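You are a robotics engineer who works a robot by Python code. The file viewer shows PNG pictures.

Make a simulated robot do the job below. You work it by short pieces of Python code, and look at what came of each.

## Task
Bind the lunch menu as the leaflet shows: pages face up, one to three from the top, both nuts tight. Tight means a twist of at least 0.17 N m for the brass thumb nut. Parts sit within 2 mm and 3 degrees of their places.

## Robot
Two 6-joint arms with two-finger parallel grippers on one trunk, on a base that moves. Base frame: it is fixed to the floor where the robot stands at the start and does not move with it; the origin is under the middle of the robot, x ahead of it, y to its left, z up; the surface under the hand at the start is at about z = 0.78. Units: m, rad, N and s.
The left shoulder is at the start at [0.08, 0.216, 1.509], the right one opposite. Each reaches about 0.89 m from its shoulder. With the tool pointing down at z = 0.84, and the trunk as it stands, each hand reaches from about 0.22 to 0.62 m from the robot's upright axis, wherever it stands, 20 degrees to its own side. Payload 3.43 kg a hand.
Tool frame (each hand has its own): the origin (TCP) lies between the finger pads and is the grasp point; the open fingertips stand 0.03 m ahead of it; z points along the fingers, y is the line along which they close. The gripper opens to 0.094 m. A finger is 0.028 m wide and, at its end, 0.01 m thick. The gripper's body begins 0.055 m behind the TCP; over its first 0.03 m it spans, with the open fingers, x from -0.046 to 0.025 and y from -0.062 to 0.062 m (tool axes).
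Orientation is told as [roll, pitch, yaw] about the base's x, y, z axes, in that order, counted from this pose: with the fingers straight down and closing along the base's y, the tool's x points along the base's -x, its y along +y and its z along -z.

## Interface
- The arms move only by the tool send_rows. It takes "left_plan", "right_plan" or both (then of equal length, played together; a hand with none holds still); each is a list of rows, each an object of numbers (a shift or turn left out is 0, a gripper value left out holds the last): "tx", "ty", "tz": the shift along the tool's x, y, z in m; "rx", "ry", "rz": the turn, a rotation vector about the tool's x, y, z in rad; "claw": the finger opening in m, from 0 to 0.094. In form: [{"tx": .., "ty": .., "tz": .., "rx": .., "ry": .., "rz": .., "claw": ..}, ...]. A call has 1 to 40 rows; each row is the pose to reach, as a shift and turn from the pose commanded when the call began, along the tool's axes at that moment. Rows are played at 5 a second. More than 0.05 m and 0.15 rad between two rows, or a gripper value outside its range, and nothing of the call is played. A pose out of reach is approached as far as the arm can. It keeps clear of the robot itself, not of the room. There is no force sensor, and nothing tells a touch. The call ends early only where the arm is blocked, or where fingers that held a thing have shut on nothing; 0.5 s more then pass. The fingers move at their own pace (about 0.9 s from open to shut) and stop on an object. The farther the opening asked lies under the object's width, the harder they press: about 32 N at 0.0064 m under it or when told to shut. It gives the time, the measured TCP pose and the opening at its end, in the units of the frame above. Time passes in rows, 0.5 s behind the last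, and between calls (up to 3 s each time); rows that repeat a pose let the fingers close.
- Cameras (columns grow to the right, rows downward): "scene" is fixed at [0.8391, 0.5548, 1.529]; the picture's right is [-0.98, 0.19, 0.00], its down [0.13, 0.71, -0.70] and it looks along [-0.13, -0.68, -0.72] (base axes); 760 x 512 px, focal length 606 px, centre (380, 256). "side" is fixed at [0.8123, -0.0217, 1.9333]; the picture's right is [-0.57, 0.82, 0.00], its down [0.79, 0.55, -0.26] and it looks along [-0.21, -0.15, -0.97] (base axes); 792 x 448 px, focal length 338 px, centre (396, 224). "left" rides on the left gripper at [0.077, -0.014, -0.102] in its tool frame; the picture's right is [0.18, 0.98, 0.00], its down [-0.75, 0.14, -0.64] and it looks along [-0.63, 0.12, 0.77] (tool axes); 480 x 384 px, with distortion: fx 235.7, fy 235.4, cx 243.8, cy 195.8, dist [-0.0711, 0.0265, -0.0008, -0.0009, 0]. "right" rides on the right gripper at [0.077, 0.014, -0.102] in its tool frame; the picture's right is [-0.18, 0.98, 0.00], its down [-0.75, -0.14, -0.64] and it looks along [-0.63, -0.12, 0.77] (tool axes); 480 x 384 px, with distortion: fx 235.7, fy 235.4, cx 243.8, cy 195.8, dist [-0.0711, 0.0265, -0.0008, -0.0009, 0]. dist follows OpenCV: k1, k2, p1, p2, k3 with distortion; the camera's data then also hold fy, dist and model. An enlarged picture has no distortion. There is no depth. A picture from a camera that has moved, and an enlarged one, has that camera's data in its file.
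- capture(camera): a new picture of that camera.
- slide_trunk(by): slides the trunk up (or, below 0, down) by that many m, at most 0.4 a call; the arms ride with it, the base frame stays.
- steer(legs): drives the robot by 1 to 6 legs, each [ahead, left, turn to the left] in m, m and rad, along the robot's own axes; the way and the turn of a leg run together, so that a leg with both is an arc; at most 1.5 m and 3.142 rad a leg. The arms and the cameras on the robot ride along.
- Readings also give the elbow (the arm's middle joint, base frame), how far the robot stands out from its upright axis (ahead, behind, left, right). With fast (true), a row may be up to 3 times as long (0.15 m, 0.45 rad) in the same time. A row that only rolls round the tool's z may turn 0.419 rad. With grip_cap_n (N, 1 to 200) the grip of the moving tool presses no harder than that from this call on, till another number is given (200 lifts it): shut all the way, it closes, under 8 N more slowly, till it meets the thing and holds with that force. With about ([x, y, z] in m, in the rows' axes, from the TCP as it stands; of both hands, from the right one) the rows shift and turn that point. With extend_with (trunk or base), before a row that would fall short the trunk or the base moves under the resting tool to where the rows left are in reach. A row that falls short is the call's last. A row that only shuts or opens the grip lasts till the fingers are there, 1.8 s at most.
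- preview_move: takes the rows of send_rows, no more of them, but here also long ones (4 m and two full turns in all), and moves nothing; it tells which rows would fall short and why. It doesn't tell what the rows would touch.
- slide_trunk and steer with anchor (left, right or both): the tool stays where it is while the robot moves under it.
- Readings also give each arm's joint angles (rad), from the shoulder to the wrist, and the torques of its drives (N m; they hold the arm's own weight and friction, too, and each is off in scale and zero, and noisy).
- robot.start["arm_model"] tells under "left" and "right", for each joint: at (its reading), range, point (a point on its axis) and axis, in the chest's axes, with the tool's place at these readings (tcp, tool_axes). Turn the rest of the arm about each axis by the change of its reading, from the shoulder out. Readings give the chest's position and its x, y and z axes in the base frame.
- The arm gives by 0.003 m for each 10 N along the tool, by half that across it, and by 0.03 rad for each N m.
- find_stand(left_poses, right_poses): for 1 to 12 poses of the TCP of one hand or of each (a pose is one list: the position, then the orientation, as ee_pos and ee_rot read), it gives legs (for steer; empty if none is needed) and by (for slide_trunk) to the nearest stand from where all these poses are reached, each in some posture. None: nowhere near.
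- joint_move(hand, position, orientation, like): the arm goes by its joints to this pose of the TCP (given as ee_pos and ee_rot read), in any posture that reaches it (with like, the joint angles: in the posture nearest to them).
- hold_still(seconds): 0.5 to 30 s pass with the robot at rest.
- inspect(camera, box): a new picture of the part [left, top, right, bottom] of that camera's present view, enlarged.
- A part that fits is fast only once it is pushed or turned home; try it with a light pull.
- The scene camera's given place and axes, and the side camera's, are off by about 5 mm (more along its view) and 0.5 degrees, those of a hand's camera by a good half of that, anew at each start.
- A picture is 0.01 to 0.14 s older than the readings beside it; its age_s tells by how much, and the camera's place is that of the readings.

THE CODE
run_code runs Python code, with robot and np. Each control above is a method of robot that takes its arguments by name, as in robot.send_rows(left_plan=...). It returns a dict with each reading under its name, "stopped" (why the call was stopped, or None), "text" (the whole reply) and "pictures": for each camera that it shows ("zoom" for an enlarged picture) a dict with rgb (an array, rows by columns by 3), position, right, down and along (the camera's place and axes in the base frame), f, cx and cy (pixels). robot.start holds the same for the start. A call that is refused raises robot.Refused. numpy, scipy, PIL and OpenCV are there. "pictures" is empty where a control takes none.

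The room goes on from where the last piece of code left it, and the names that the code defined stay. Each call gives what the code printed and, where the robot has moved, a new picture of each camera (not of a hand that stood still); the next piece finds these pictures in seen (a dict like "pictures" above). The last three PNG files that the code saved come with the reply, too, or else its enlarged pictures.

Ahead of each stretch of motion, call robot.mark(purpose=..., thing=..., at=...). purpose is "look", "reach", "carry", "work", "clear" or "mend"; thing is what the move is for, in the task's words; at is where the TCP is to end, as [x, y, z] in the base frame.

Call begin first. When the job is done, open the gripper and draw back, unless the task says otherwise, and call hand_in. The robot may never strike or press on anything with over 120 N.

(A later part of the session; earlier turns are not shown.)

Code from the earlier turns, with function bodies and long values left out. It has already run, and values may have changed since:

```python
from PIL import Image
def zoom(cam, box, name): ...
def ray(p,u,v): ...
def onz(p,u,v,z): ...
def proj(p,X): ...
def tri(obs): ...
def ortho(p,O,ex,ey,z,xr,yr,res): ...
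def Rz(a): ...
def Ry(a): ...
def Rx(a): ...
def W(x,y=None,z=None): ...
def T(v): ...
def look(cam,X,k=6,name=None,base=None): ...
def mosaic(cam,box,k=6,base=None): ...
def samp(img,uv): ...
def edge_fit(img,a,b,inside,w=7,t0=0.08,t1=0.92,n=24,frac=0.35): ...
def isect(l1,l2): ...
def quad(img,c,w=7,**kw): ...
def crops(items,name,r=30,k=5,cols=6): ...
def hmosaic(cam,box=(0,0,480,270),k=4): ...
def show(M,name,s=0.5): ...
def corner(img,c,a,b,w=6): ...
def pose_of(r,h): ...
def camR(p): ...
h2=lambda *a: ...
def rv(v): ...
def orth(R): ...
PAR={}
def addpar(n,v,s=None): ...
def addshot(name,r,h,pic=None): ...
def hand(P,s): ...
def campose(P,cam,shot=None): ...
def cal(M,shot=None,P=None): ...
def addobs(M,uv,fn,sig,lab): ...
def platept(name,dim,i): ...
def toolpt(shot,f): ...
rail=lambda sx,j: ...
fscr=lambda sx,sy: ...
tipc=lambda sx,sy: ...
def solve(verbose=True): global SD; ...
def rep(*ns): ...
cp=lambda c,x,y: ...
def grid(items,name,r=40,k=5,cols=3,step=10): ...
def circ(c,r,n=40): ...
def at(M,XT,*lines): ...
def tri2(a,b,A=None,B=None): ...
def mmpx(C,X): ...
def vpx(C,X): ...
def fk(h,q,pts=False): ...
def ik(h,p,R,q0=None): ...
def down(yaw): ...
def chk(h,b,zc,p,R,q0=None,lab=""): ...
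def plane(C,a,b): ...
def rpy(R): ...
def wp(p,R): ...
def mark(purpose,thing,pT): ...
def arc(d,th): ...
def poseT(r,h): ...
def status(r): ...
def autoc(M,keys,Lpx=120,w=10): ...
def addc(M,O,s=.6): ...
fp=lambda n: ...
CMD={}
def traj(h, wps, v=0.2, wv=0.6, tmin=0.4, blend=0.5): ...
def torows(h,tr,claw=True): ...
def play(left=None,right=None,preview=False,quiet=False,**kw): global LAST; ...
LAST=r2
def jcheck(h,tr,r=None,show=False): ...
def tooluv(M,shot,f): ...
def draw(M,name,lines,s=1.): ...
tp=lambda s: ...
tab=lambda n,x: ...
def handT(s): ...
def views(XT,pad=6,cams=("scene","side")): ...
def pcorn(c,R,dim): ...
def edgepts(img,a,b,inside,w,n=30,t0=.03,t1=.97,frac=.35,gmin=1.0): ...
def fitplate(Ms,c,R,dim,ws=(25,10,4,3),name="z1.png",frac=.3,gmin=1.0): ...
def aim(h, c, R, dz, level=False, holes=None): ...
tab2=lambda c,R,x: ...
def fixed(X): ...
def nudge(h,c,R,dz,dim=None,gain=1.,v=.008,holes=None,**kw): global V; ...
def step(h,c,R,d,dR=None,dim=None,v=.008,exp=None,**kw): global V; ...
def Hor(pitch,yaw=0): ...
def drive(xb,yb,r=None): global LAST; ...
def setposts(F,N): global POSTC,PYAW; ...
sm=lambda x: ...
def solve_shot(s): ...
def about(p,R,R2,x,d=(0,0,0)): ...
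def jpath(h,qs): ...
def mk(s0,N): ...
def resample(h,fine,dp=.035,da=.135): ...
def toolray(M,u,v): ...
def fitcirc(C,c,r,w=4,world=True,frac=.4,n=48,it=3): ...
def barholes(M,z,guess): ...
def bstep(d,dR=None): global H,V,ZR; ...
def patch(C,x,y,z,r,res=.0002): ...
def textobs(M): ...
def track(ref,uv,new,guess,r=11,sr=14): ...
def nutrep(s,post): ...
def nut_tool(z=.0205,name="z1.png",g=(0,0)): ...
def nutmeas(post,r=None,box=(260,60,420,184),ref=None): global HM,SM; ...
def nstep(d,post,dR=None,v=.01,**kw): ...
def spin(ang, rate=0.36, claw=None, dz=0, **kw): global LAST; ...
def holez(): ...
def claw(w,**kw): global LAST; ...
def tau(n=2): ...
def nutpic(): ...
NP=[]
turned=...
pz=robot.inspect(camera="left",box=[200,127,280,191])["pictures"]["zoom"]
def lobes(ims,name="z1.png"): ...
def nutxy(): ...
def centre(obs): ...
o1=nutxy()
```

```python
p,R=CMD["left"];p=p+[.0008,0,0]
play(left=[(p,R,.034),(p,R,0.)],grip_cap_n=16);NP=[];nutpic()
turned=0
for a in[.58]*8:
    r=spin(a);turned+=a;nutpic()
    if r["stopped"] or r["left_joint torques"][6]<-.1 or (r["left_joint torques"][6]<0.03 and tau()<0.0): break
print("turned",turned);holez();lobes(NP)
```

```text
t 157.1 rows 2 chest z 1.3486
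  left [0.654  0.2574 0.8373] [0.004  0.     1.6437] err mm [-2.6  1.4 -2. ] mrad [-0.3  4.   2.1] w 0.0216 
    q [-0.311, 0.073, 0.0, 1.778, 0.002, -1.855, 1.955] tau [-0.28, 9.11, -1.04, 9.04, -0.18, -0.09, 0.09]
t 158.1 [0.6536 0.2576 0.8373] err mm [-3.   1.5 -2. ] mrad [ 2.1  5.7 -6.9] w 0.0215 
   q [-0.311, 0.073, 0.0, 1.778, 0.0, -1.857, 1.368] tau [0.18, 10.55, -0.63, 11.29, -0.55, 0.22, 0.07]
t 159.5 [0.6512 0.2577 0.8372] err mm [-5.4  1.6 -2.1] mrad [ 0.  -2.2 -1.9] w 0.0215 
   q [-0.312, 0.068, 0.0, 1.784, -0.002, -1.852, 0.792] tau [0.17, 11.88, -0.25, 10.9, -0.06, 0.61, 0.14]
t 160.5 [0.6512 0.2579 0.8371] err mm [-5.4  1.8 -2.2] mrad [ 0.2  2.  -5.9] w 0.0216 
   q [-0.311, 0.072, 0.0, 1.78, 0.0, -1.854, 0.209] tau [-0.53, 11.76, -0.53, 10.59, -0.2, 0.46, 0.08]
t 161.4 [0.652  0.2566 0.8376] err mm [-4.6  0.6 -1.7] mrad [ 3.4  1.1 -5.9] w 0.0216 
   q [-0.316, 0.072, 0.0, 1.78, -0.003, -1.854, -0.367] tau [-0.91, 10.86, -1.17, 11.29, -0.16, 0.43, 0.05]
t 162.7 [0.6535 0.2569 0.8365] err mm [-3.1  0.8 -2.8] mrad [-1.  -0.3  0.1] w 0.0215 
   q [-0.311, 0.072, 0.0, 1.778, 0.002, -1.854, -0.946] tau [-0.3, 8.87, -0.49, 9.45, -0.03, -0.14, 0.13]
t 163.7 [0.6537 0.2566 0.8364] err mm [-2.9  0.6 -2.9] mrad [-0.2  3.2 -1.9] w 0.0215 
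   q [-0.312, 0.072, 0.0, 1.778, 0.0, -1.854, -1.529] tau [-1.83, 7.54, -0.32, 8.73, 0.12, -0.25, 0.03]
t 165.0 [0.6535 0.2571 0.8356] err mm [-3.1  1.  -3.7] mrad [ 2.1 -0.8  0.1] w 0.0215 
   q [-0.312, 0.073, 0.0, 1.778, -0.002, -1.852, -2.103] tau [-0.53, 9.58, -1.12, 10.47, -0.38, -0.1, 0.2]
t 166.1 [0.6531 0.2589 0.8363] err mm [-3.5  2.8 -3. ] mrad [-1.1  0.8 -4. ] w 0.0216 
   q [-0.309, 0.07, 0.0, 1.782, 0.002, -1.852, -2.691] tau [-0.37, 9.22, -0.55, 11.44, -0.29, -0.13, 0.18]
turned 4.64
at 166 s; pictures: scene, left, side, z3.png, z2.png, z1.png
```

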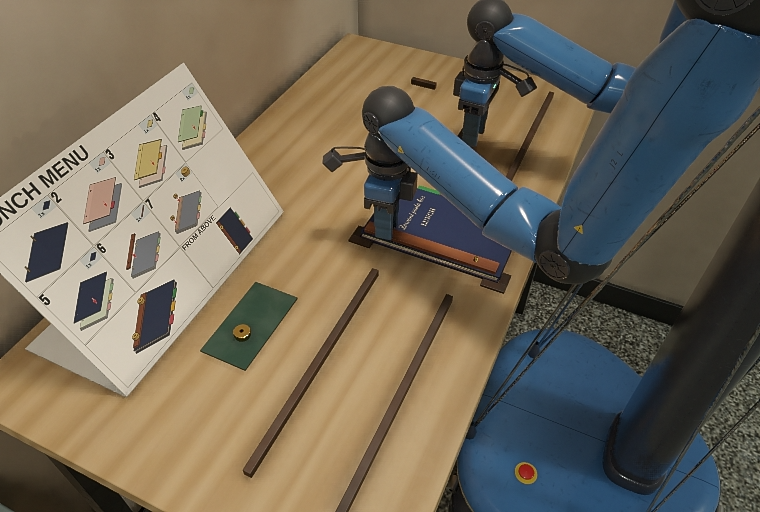

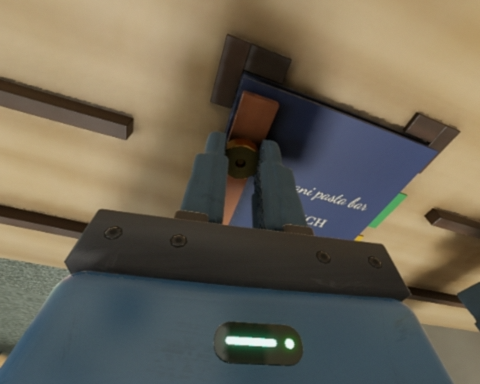

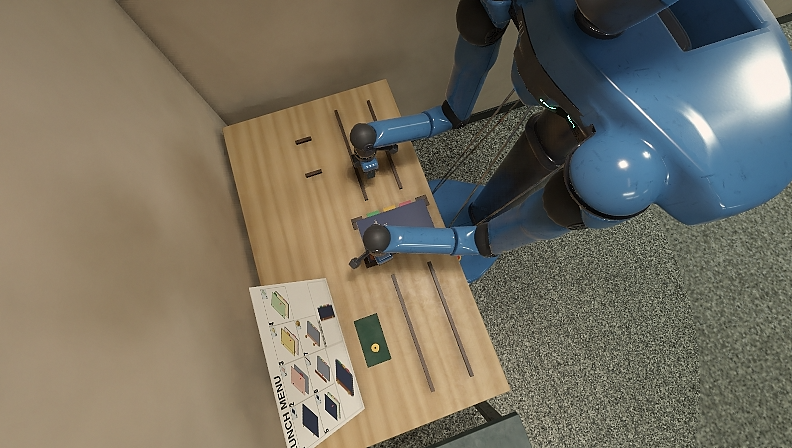

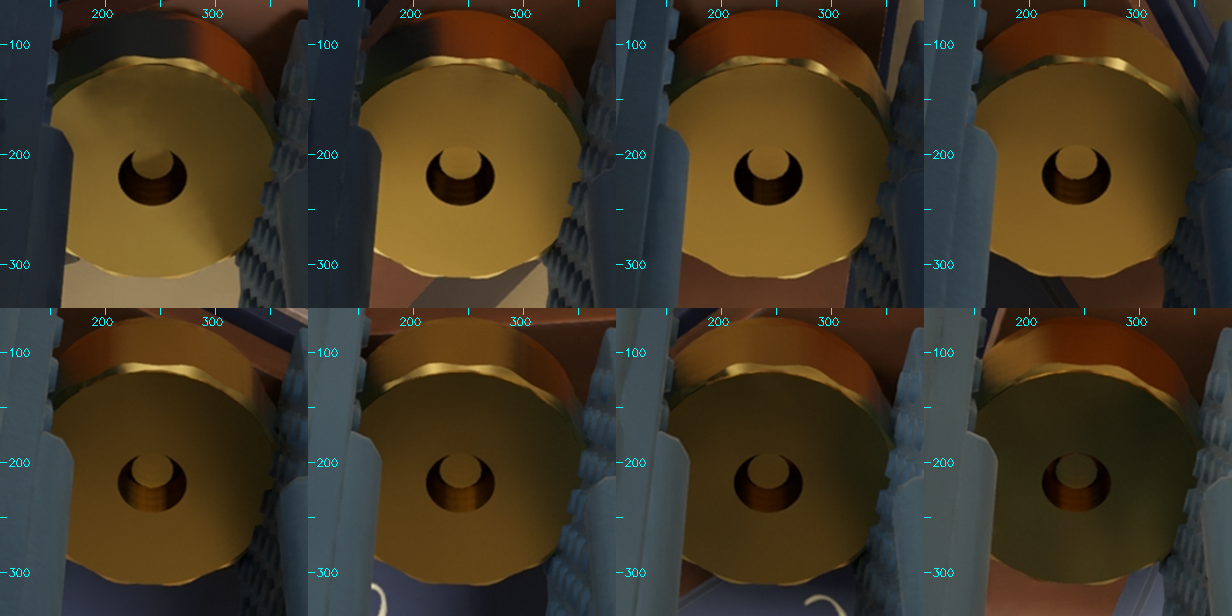

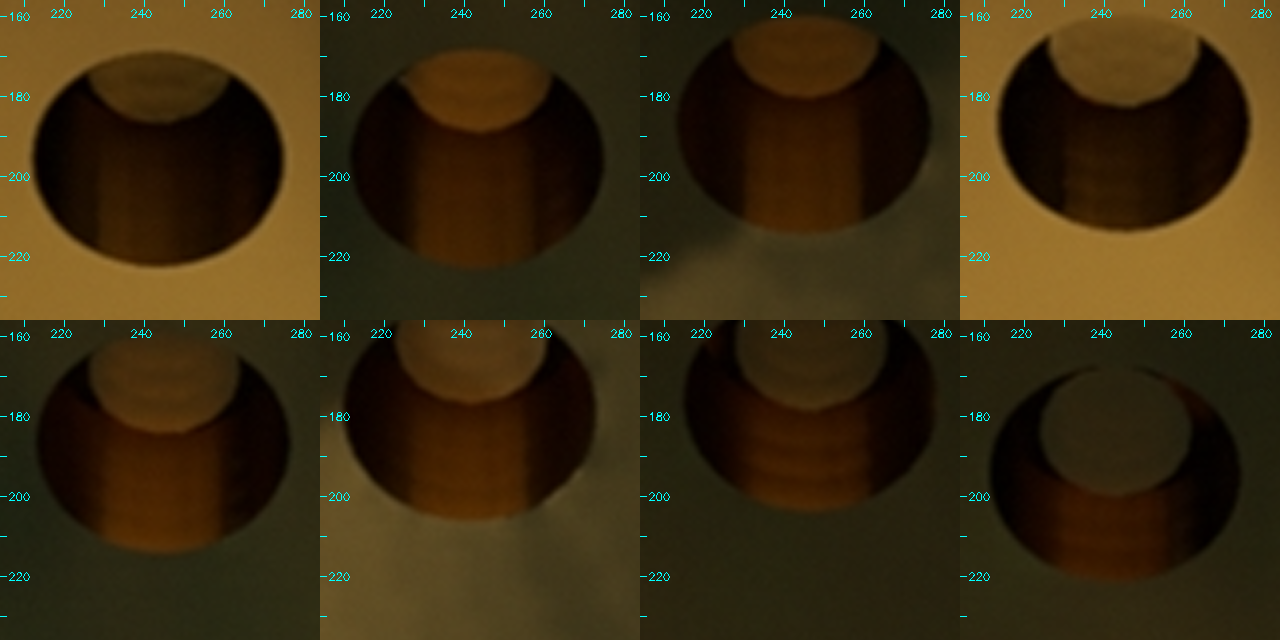

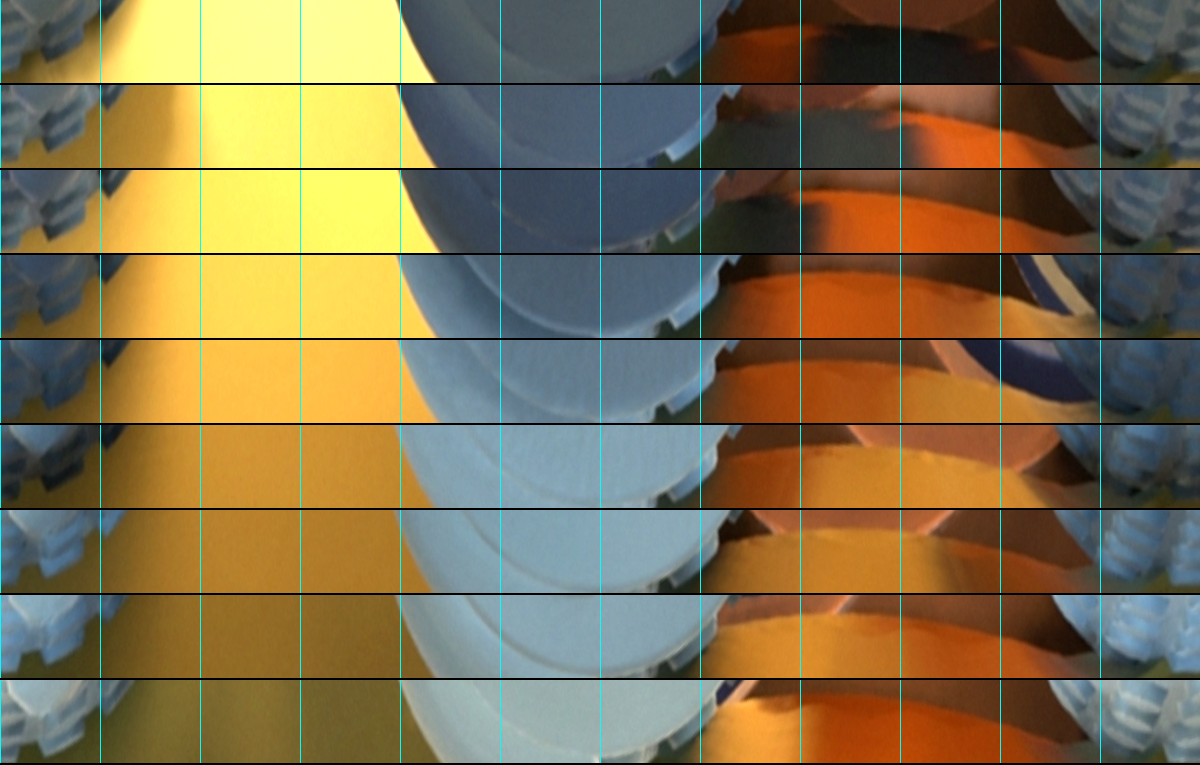

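```python
claw(.034)
if LAST["left_gripper_width"]>.031:
    spin(-5.6,rate=.41,dz=.0005)
    SM=look("scene",W(PAR["postF"]+[0,0,.02]),6)
    SMb=dict(SM,rgb=(255*(SM["rgb"]/255.)**.6).astype(np.uint8))
    grid([at(SMb,PAR["postF"]+[.012,0,-.008])],"z1.png",r=130,k=4.5,cols=1)
    SN=look("scene",W(PAR["postN"]+[0,0,0]),6);SNb=dict(SN,rgb=(255*(SN["rgb"]/255.)**.6).astype(np.uint8))
    grid([at(SNb,PAR["postN"]+[-.018,0,-.012])],"z2.png",r=110,k=5,cols=1)
    p=robot.inspect(camera="left",box=[200,127,280,191])["pictures"]["zoom"];grid([(p["rgb"],(244,200))],"z3.png",r=140,k=3,cols=1)
```

```text
claw 0.0333 None tau7 0.07
t 170.8 [0.6538 0.2562 0.8371] err mm [-2.8  0.1 -1.7] mrad [-1.4 -0.3  1.1] w 0.0333 
   q [-0.311, 0.07, 0.0, 1.78, 0.0, -1.847, 2.916] tau [-0.18, 8.47, -0.74, 8.96, -0.16, -0.01, 0.17]
at 171 s; pictures: scene, left, side, z1.png, z2.png, z3.png
```

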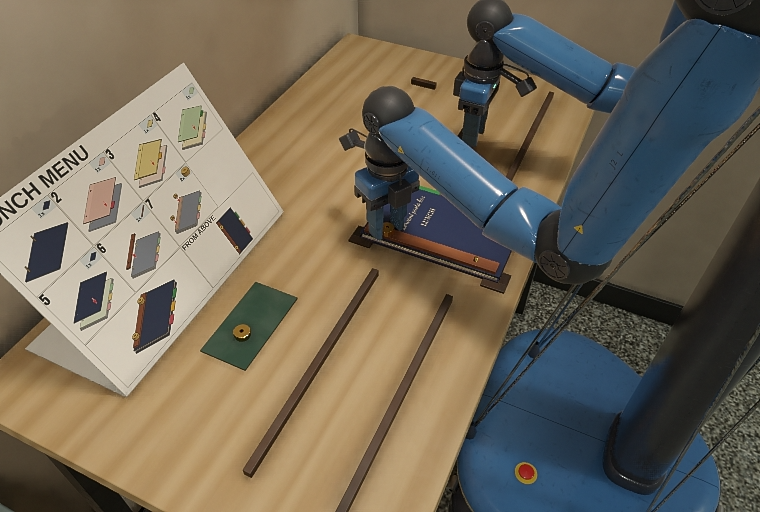

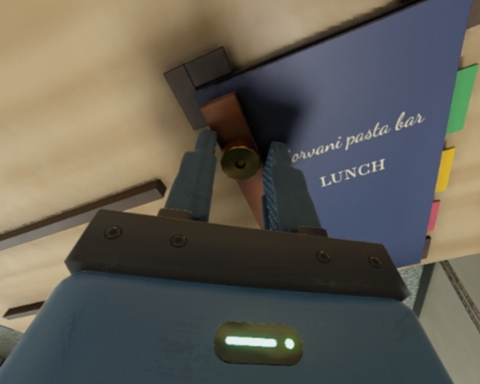

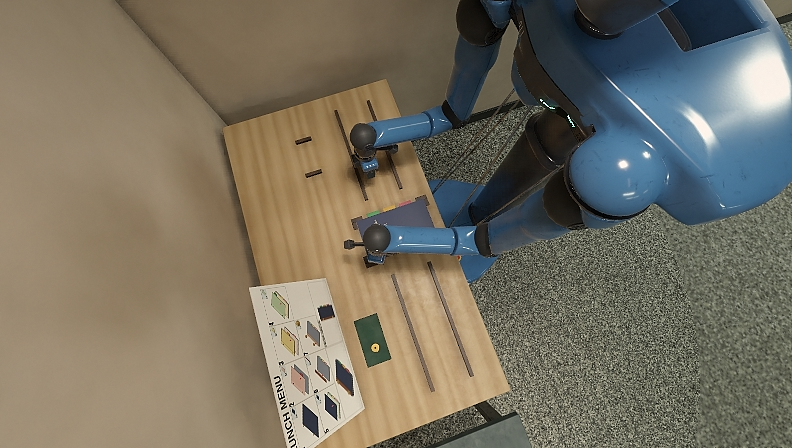

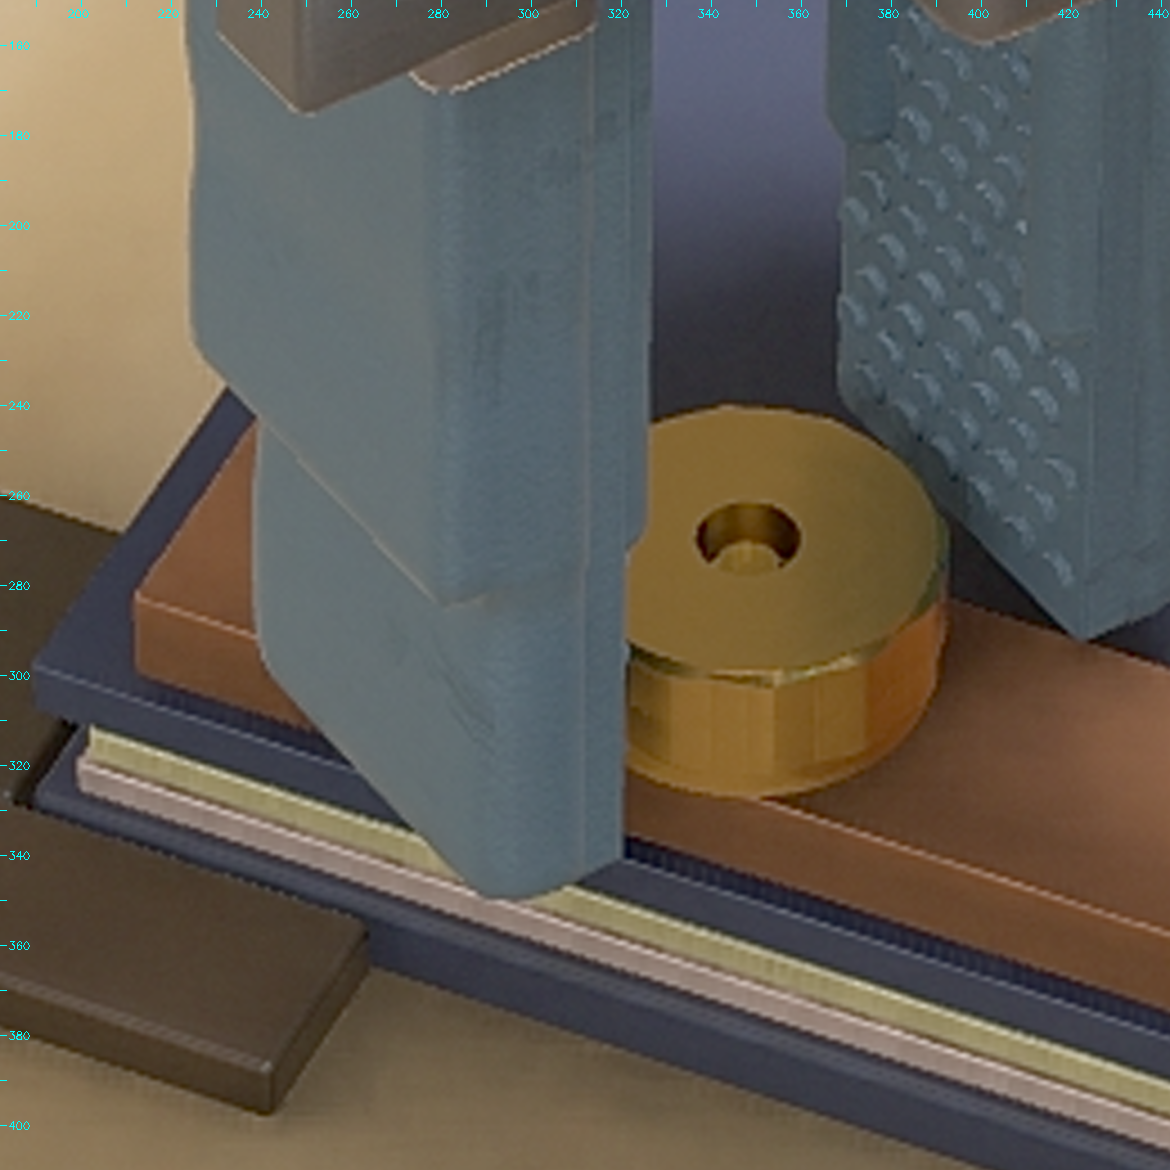

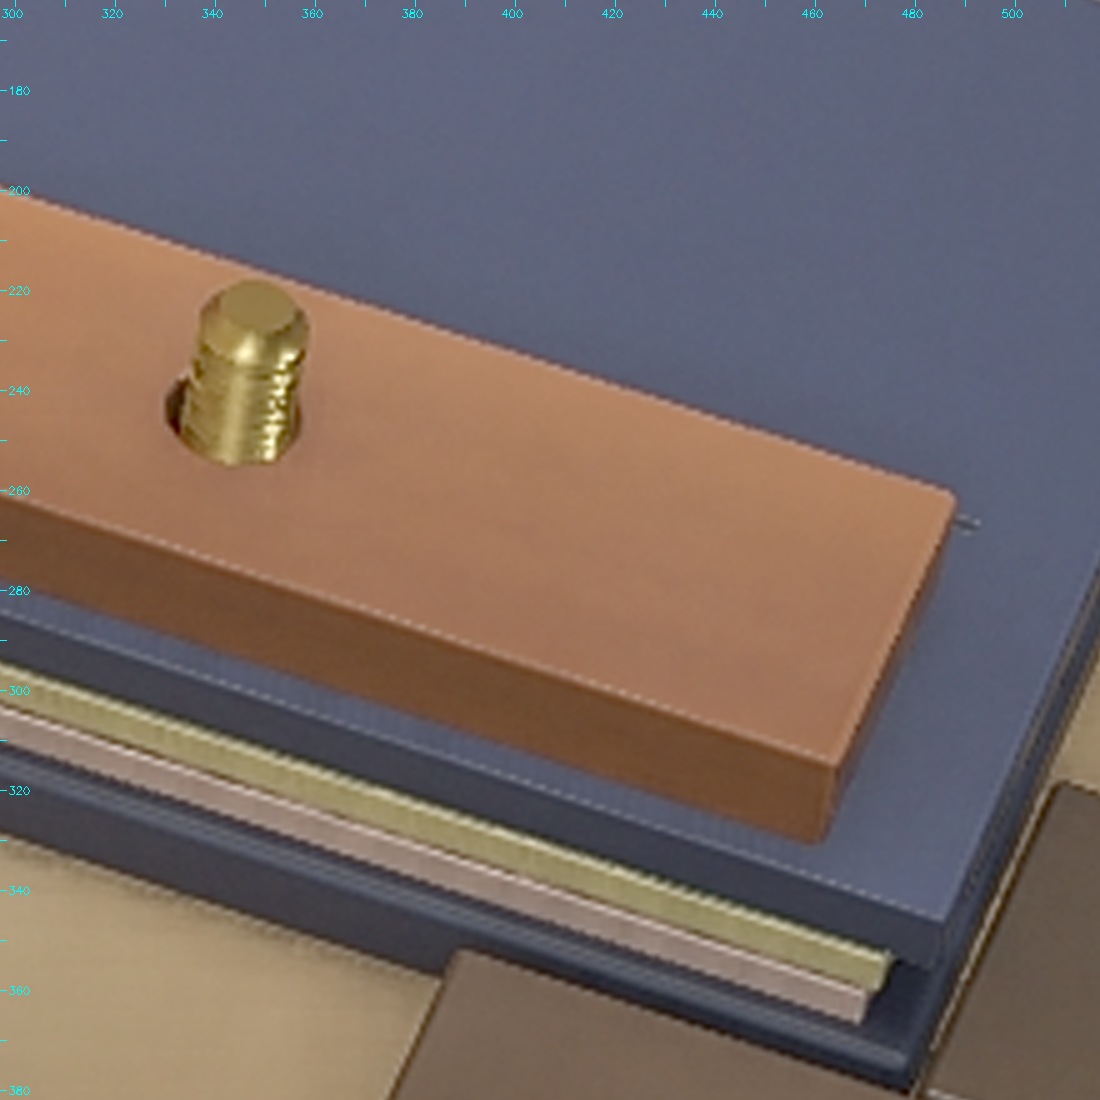

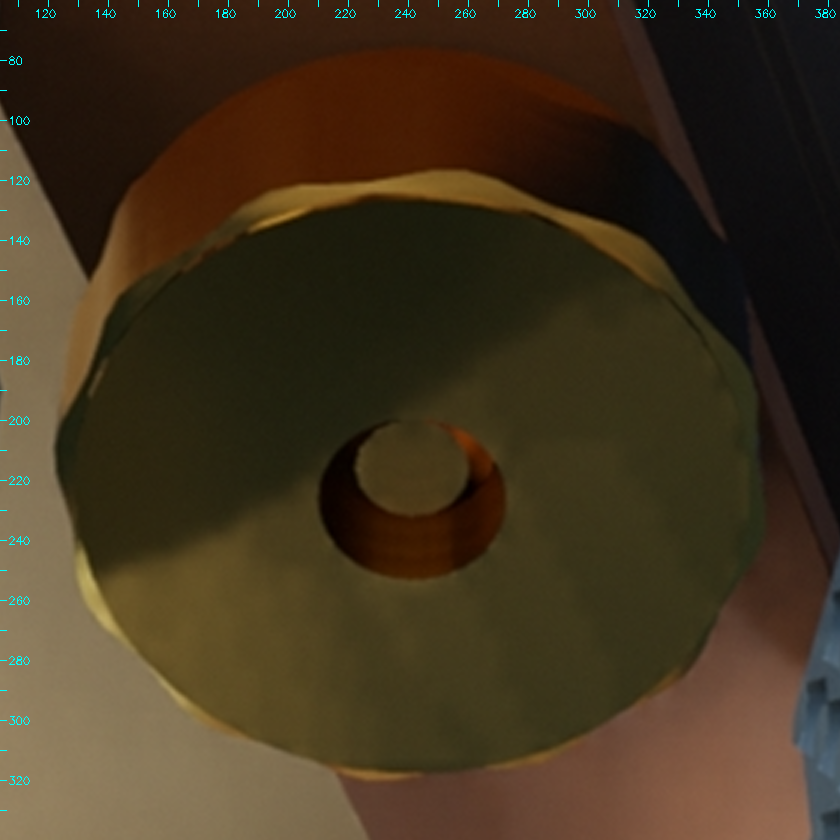

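```python
def lobes(ims,g,name="z1.png"):
    rows=[]
    for im in ims:
        Ct=toolray(dict(pz,rgb=im),0,0);c,rr,e=fitcirc(Ct,onz(Ct,*g,.022),.0033,w=7,world=False)
        a=np.radians(np.arange(0,360,.3));rad=np.arange(.0142,.0108,-.00004)
        X=c+np.stack([rad[:,None]*np.cos(a+np.pi/2),rad[:,None]*np.sin(a+np.pi/2),0*rad[:,None]*a],-1)
        u=samp(im,proj(Ct,X.reshape(-1,3)).reshape(*X.shape[:2],2));u=np.clip(u*(110/u.mean()),0,255).astype(np.uint8);u[:,::100]=(0,255,255);u[-2:]=0;rows.append(u)
    Image.fromarray(np.vstack(rows)).save(name)
NP=[];claw(0.,grip_cap_n=14);nutpic();w0=LAST["left_gripper_width"]
turned=0
for a in[.5]*6:
    r=spin(a);turned+=a;nutpic()
    if r["stopped"] or r["left_gripper_width"]>w0+.0003 or r["left_joint torques"][6]<-.1 or (r["left_joint torques"][6]<0.03 and tau()<0.02): break
    w0=min(w0,r["left_gripper_width"])
print("turned",turned);holez();lobes(NP,(242,226))
```

```text
claw 0.0224 None tau7 0.08
t 172.9 [0.6534 0.2562 0.8357] err mm [-3.2  0.1 -3.1] mrad [-2.4  2.1 -1.9] w 0.0218 
   q [-0.312, 0.072, 0.0, 1.778, 0.003, -1.85, 2.414] tau [-0.46, 8.5, -1.12, 10.39, -0.31, -0.02, 0.03]
t 173.8 [0.6531 0.2562 0.8357] err mm [-3.5  0.2 -3.1] mrad [-5.1  2.9 -3.9] w 0.0218 
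   q [-0.309, 0.07, 0.0, 1.778, 0.007, -1.85, 1.911] tau [1.74, 9.07, -0.78, 9.27, -0.9, 0.02, 0.08]
t 174.7 [0.6531 0.2564 0.8356] err mm [-3.5  0.4 -3.2] mrad [-3.6  1.8 -9.9] w 0.0218 
   q [-0.309, 0.07, 0.0, 1.782, 0.005, -1.85, 1.407] tau [0.62, 8.51, -0.31, 10.7, -0.58, -0.16, 0.02]
   tau7 [0.02, 0.23, 0.14] 0.13
t 176.6 [0.6533 0.2581 0.8369] err mm [-3.3  2.  -1.9] mrad [-2.   1.1 -4.9] w 0.0218 
   q [-0.311, 0.068, 0.0, 1.78, 0.003, -1.85, 0.909] tau [0.77, 10.12, -0.35, 10.02, -0.4, 0.25, 0.02]
   tau7 [0.02, 0.09, 0.1] 0.07
t 178.5 [0.6517 0.2583 0.8368] err mm [-4.9  2.2 -2. ] mrad [ 1.7  3.2 -8.9] w 0.0218 
   q [-0.312, 0.07, 0.0, 1.778, 0.0, -1.854, 0.407] tau [-0.31, 10.31, -0.2, 9.75, 0.09, 0.44, 0.04]
t 179.4 [0.6519 0.2586 0.8367] err mm [-4.7  2.5 -2.1] mrad [ 2.9  4.2 -2.9] w 0.0218 
   q [-0.311, 0.072, 0.0, 1.777, 0.0, -1.854, -0.091] tau [-1.08, 10.57, -0.42, 10.32, 0.17, 0.62, 0.1]
turned 3.0
at 179 s; pictures: scene, left, side, z3.png, z2.png, z1.png
```

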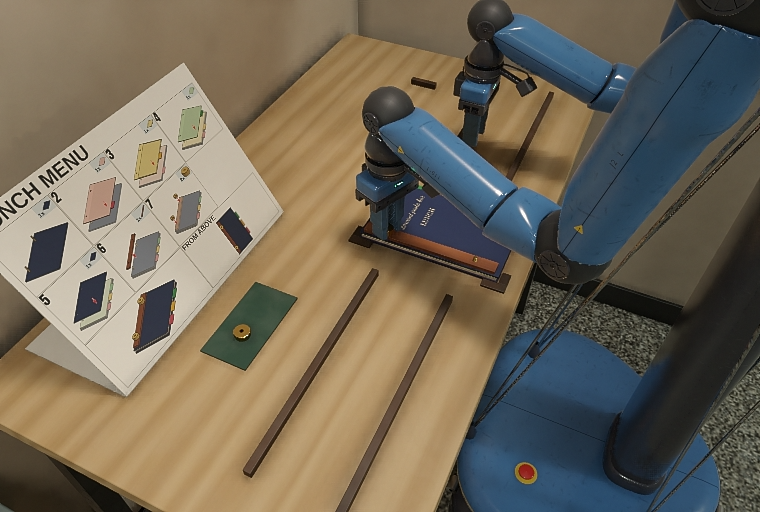

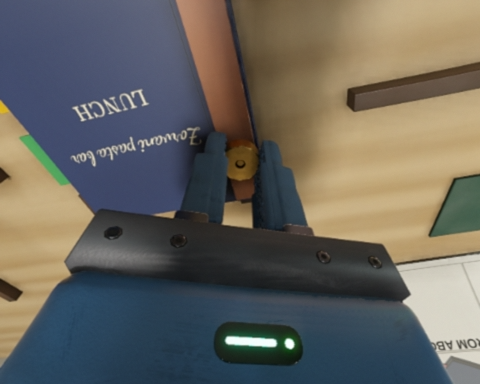

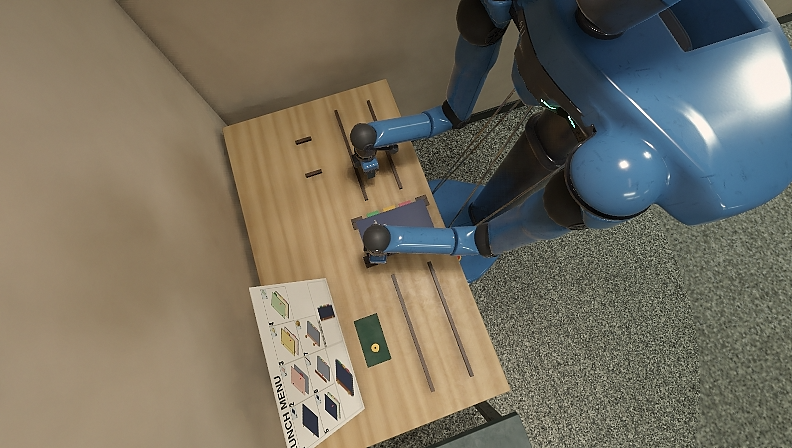

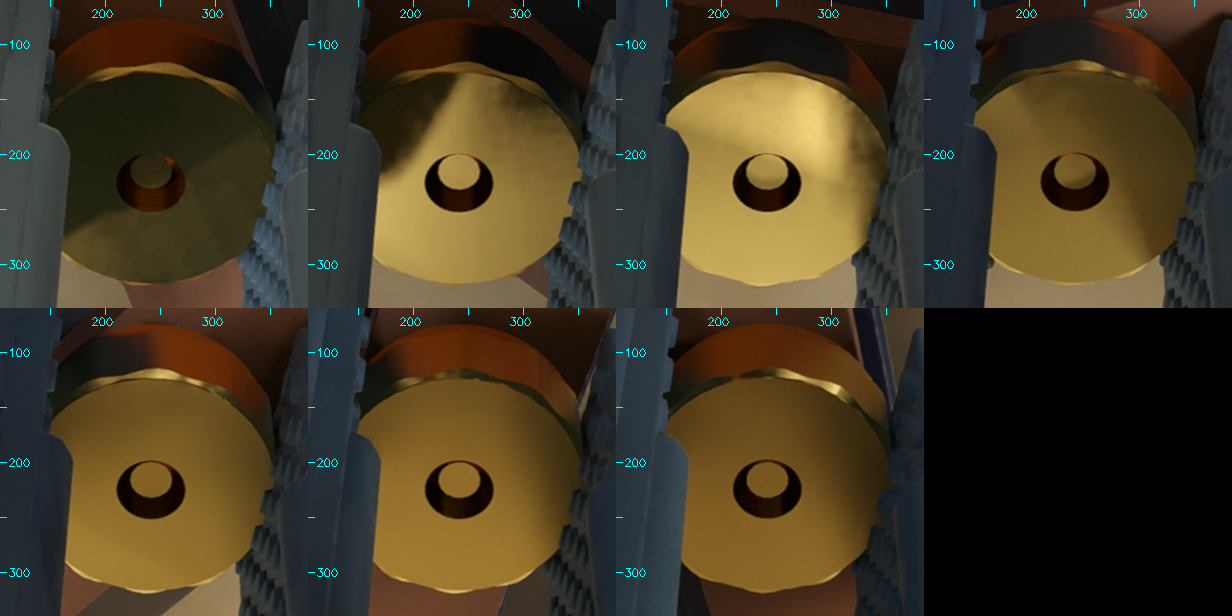

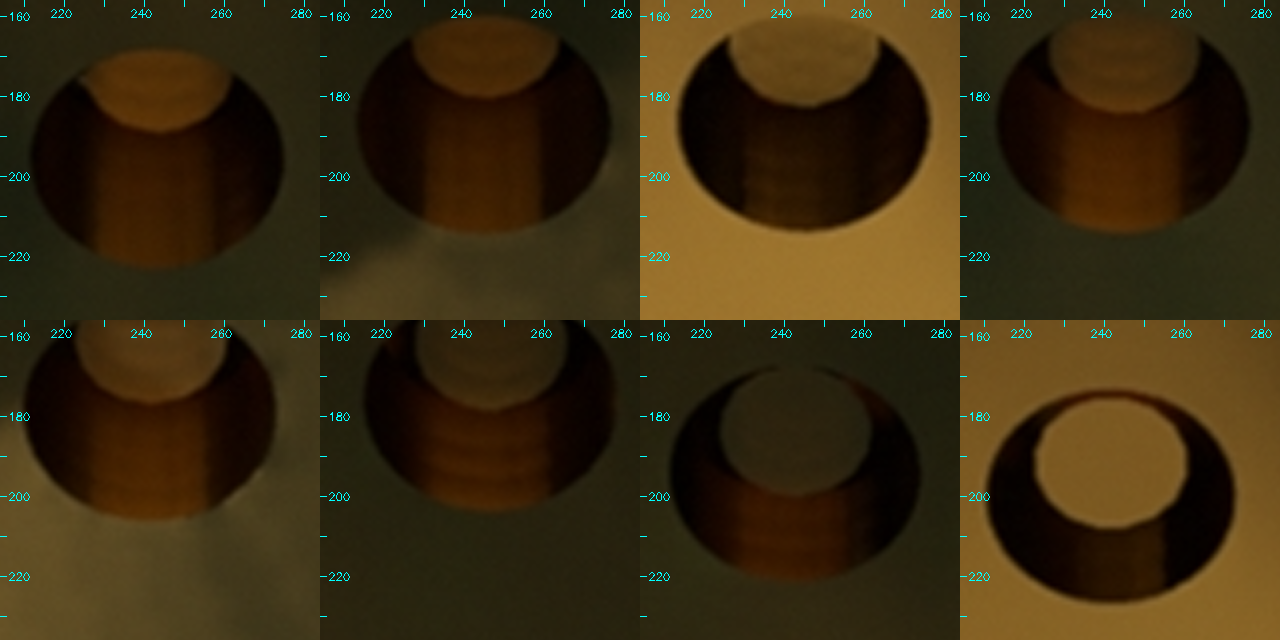

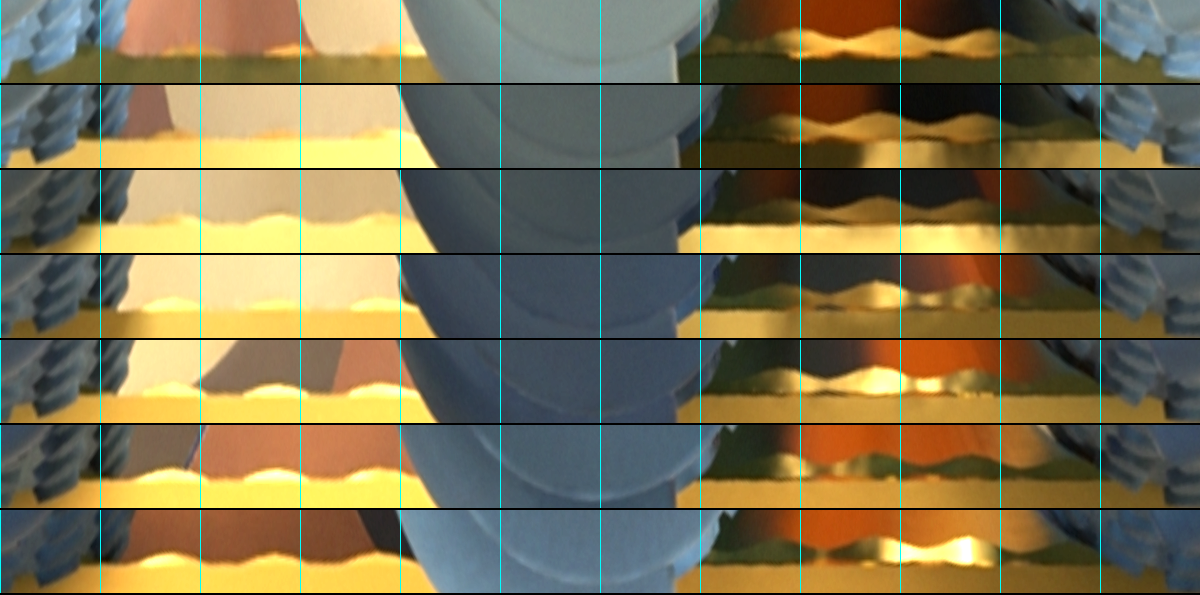

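```python
NP=NP[-1:];turned=0
for a in[.4]*7:
    r=spin(a,dz=.00006);turned+=a;nutpic()
    if r["stopped"] or r["left_gripper_width"]>w0+.0003 or r["left_joint torques"][6]<-.1 or (r["left_joint torques"][6]<0.03 and tau()<0.02): break
print("turned",turned);holez();lobes(NP,(242,226))
```

```text
t 180.4 [0.6532 0.2594 0.8379] err mm [-3.4  3.3 -0.8] mrad [-0.7  3.5 -4.9] w 0.0218 
   q [-0.309, 0.07, 0.0, 1.778, 0.002, -1.85, -0.492] tau [0.63, 10.14, -0.25, 10.38, -0.41, 0.21, -0.11]
turned 0.4
at 180 s; pictures: scene, left, side, z3.png, z2.png, z1.png
```

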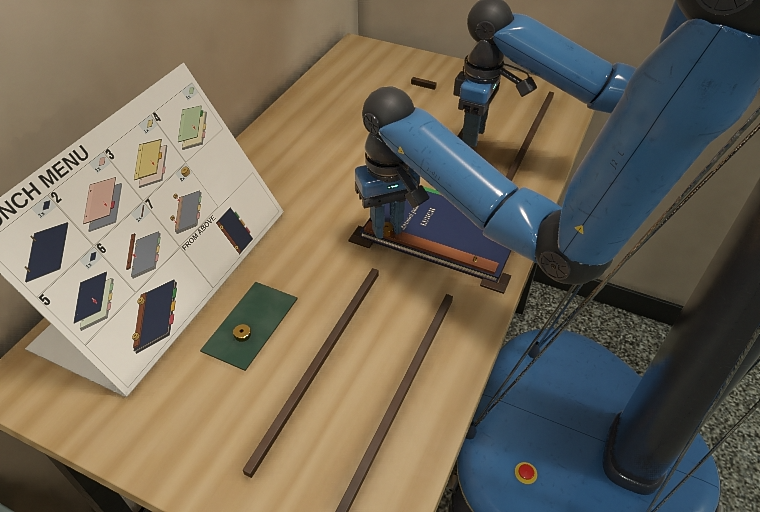

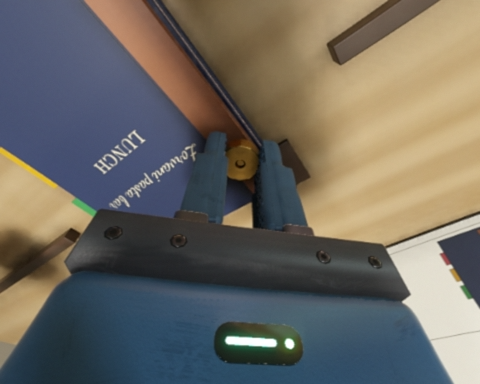

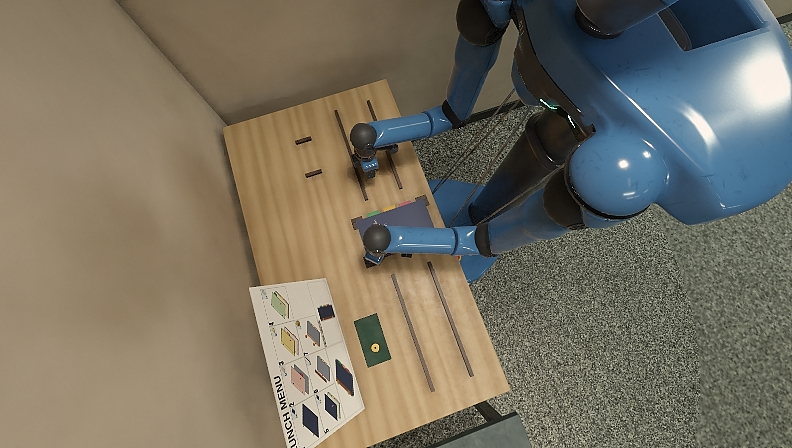

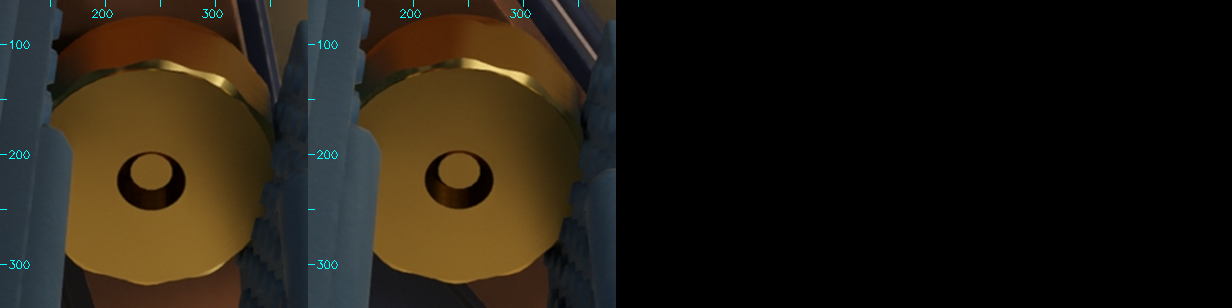

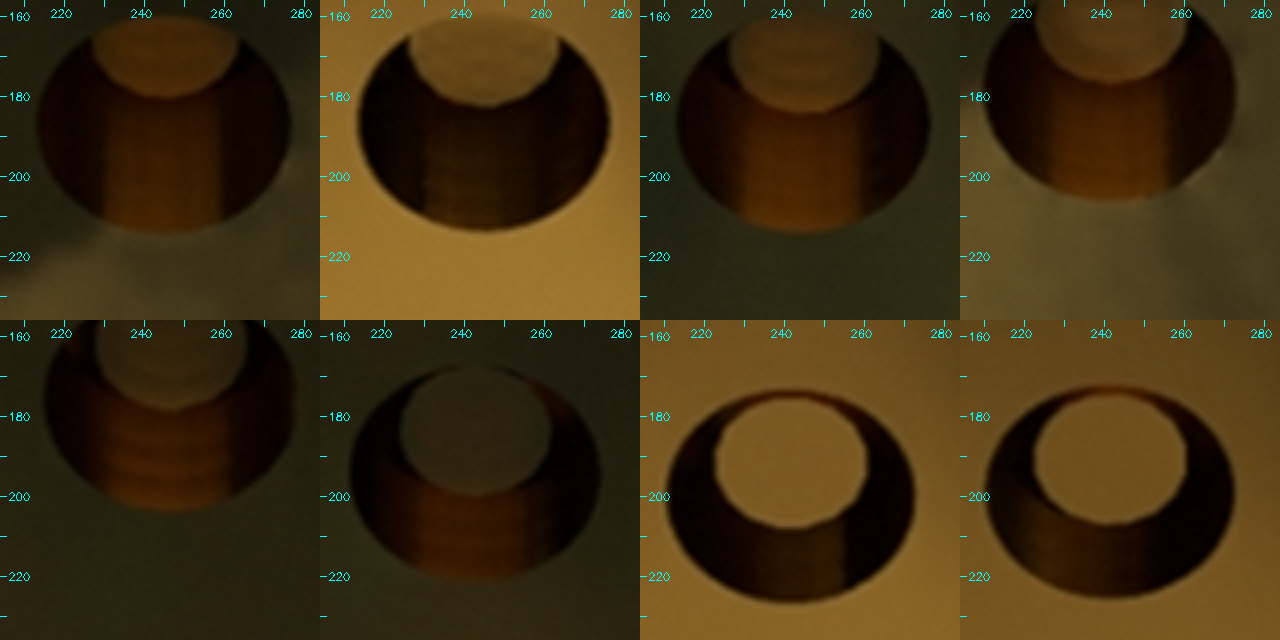

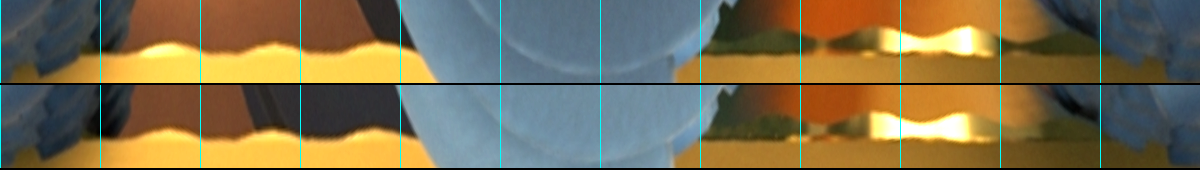

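```python
tau(5)
```

```text
tau7 [-0.11, -0.04, -0.02, 0.09, 0.07, 0.07] 0.01
at 183 s; pictures: scene, side
```

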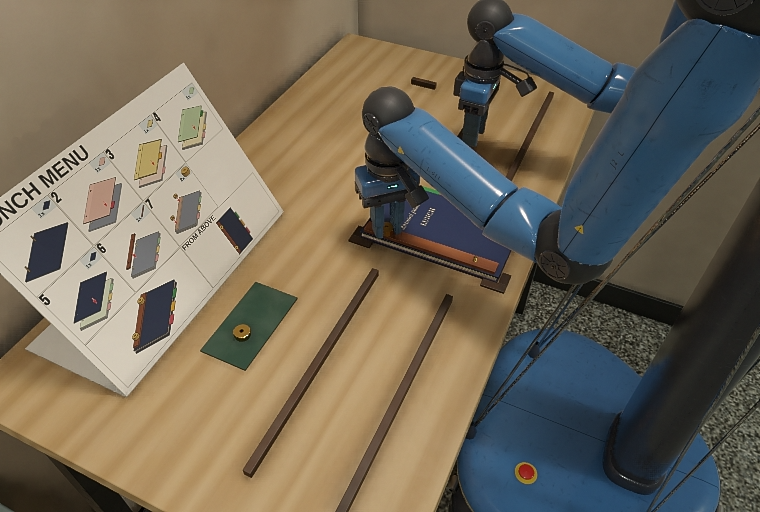

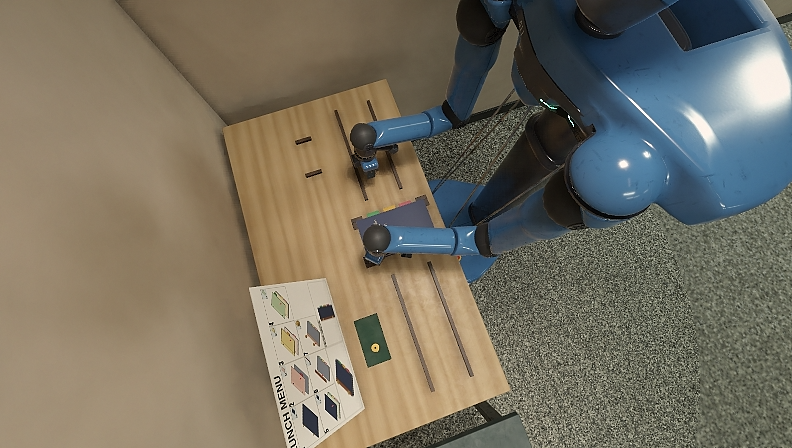

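```python
turned=0
for a in[.2]*4:
    r=spin(a);turned+=a;m=tau(2);nutpic()
    if r["stopped"] or r["left_gripper_width"]>w0+.0003 or m<-.12: break
print("turned",turned);lobes(NP,(242,226))
```

```text
t 183.8 [0.6534 0.2595 0.8379] err mm [-3.2  3.5 -0.8] mrad [-0.2  2.2  4.1] w 0.0215 
   q [-0.309, 0.07, 0.0, 1.778, 0.0, -1.852, -0.682] tau [-0.48, 9.8, -0.16, 10.48, -0.21, -0.08, -0.15]
   tau7 [-0.15, -0.06, -0.08] -0.097
t 185.5 [0.6535 0.2582 0.8357] err mm [-3.1  2.2 -3. ] mrad [-2.   2.4 -0.9] w 0.0227 
   q [-0.309, 0.072, 0.0, 1.778, 0.005, -1.85, -0.885] tau [-0.6, 9.6, -0.45, 9.69, -0.28, 0.18, -0.02]
   tau7 [-0.02, 0.07, 0.09] 0.047
turned 0.4
at 187 s; pictures: scene, left, side, z3.png, z1.png
```

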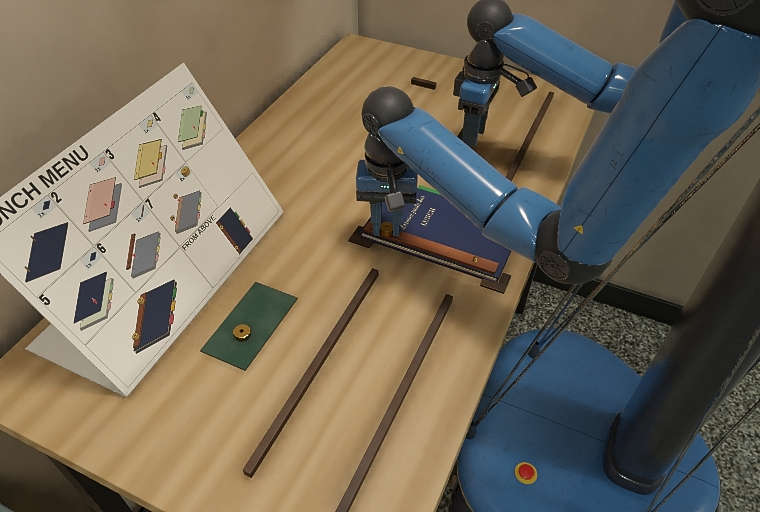

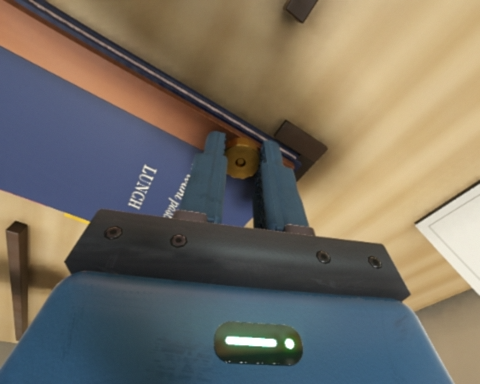

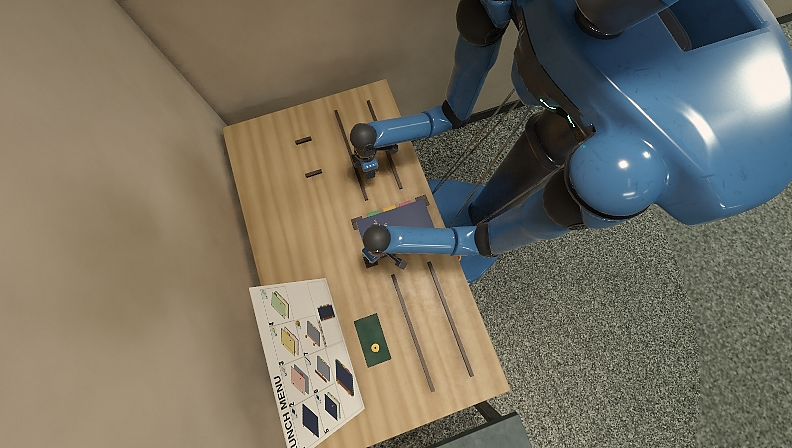

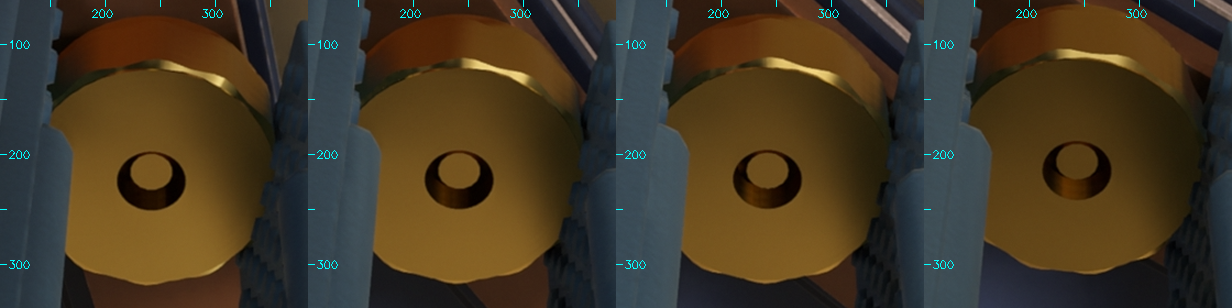

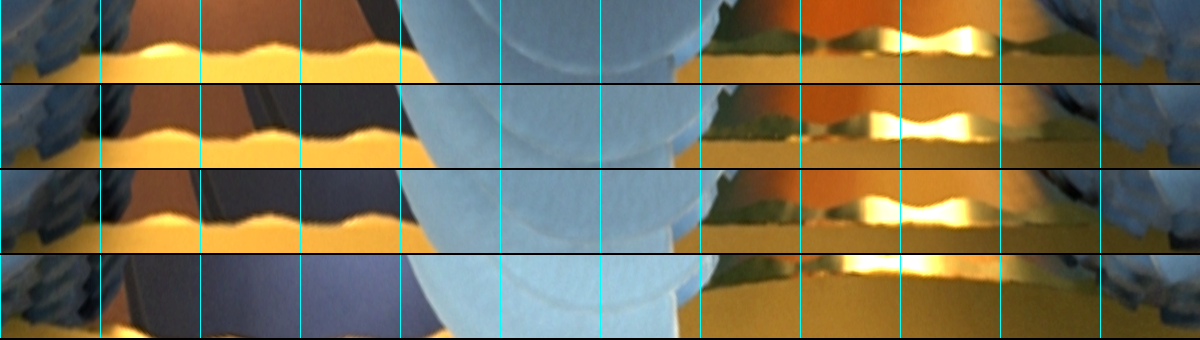

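```python
claw(0.,grip_cap_n=25);NP=NP[-1:];nutpic()
r=spin(.13);m=tau(2);nutpic()
lobes(NP,(243,214))
```

```text
claw 0.0224 None tau7 0.12
t 187.9 [0.6535 0.2584 0.8358] err mm [-3.1  2.3 -2.9] mrad [-5.8  2.7 11.1] w 0.0223 
   q [-0.309, 0.072, 0.0, 1.778, 0.007, -1.85, -1.007] tau [-0.6, 9.5, -0.52, 10.55, -0.21, -0.02, -0.12]
   tau7 [-0.12, 0.17, 0.11] 0.053
at 189 s; pictures: scene, left, side, z3.png, z1.png
```

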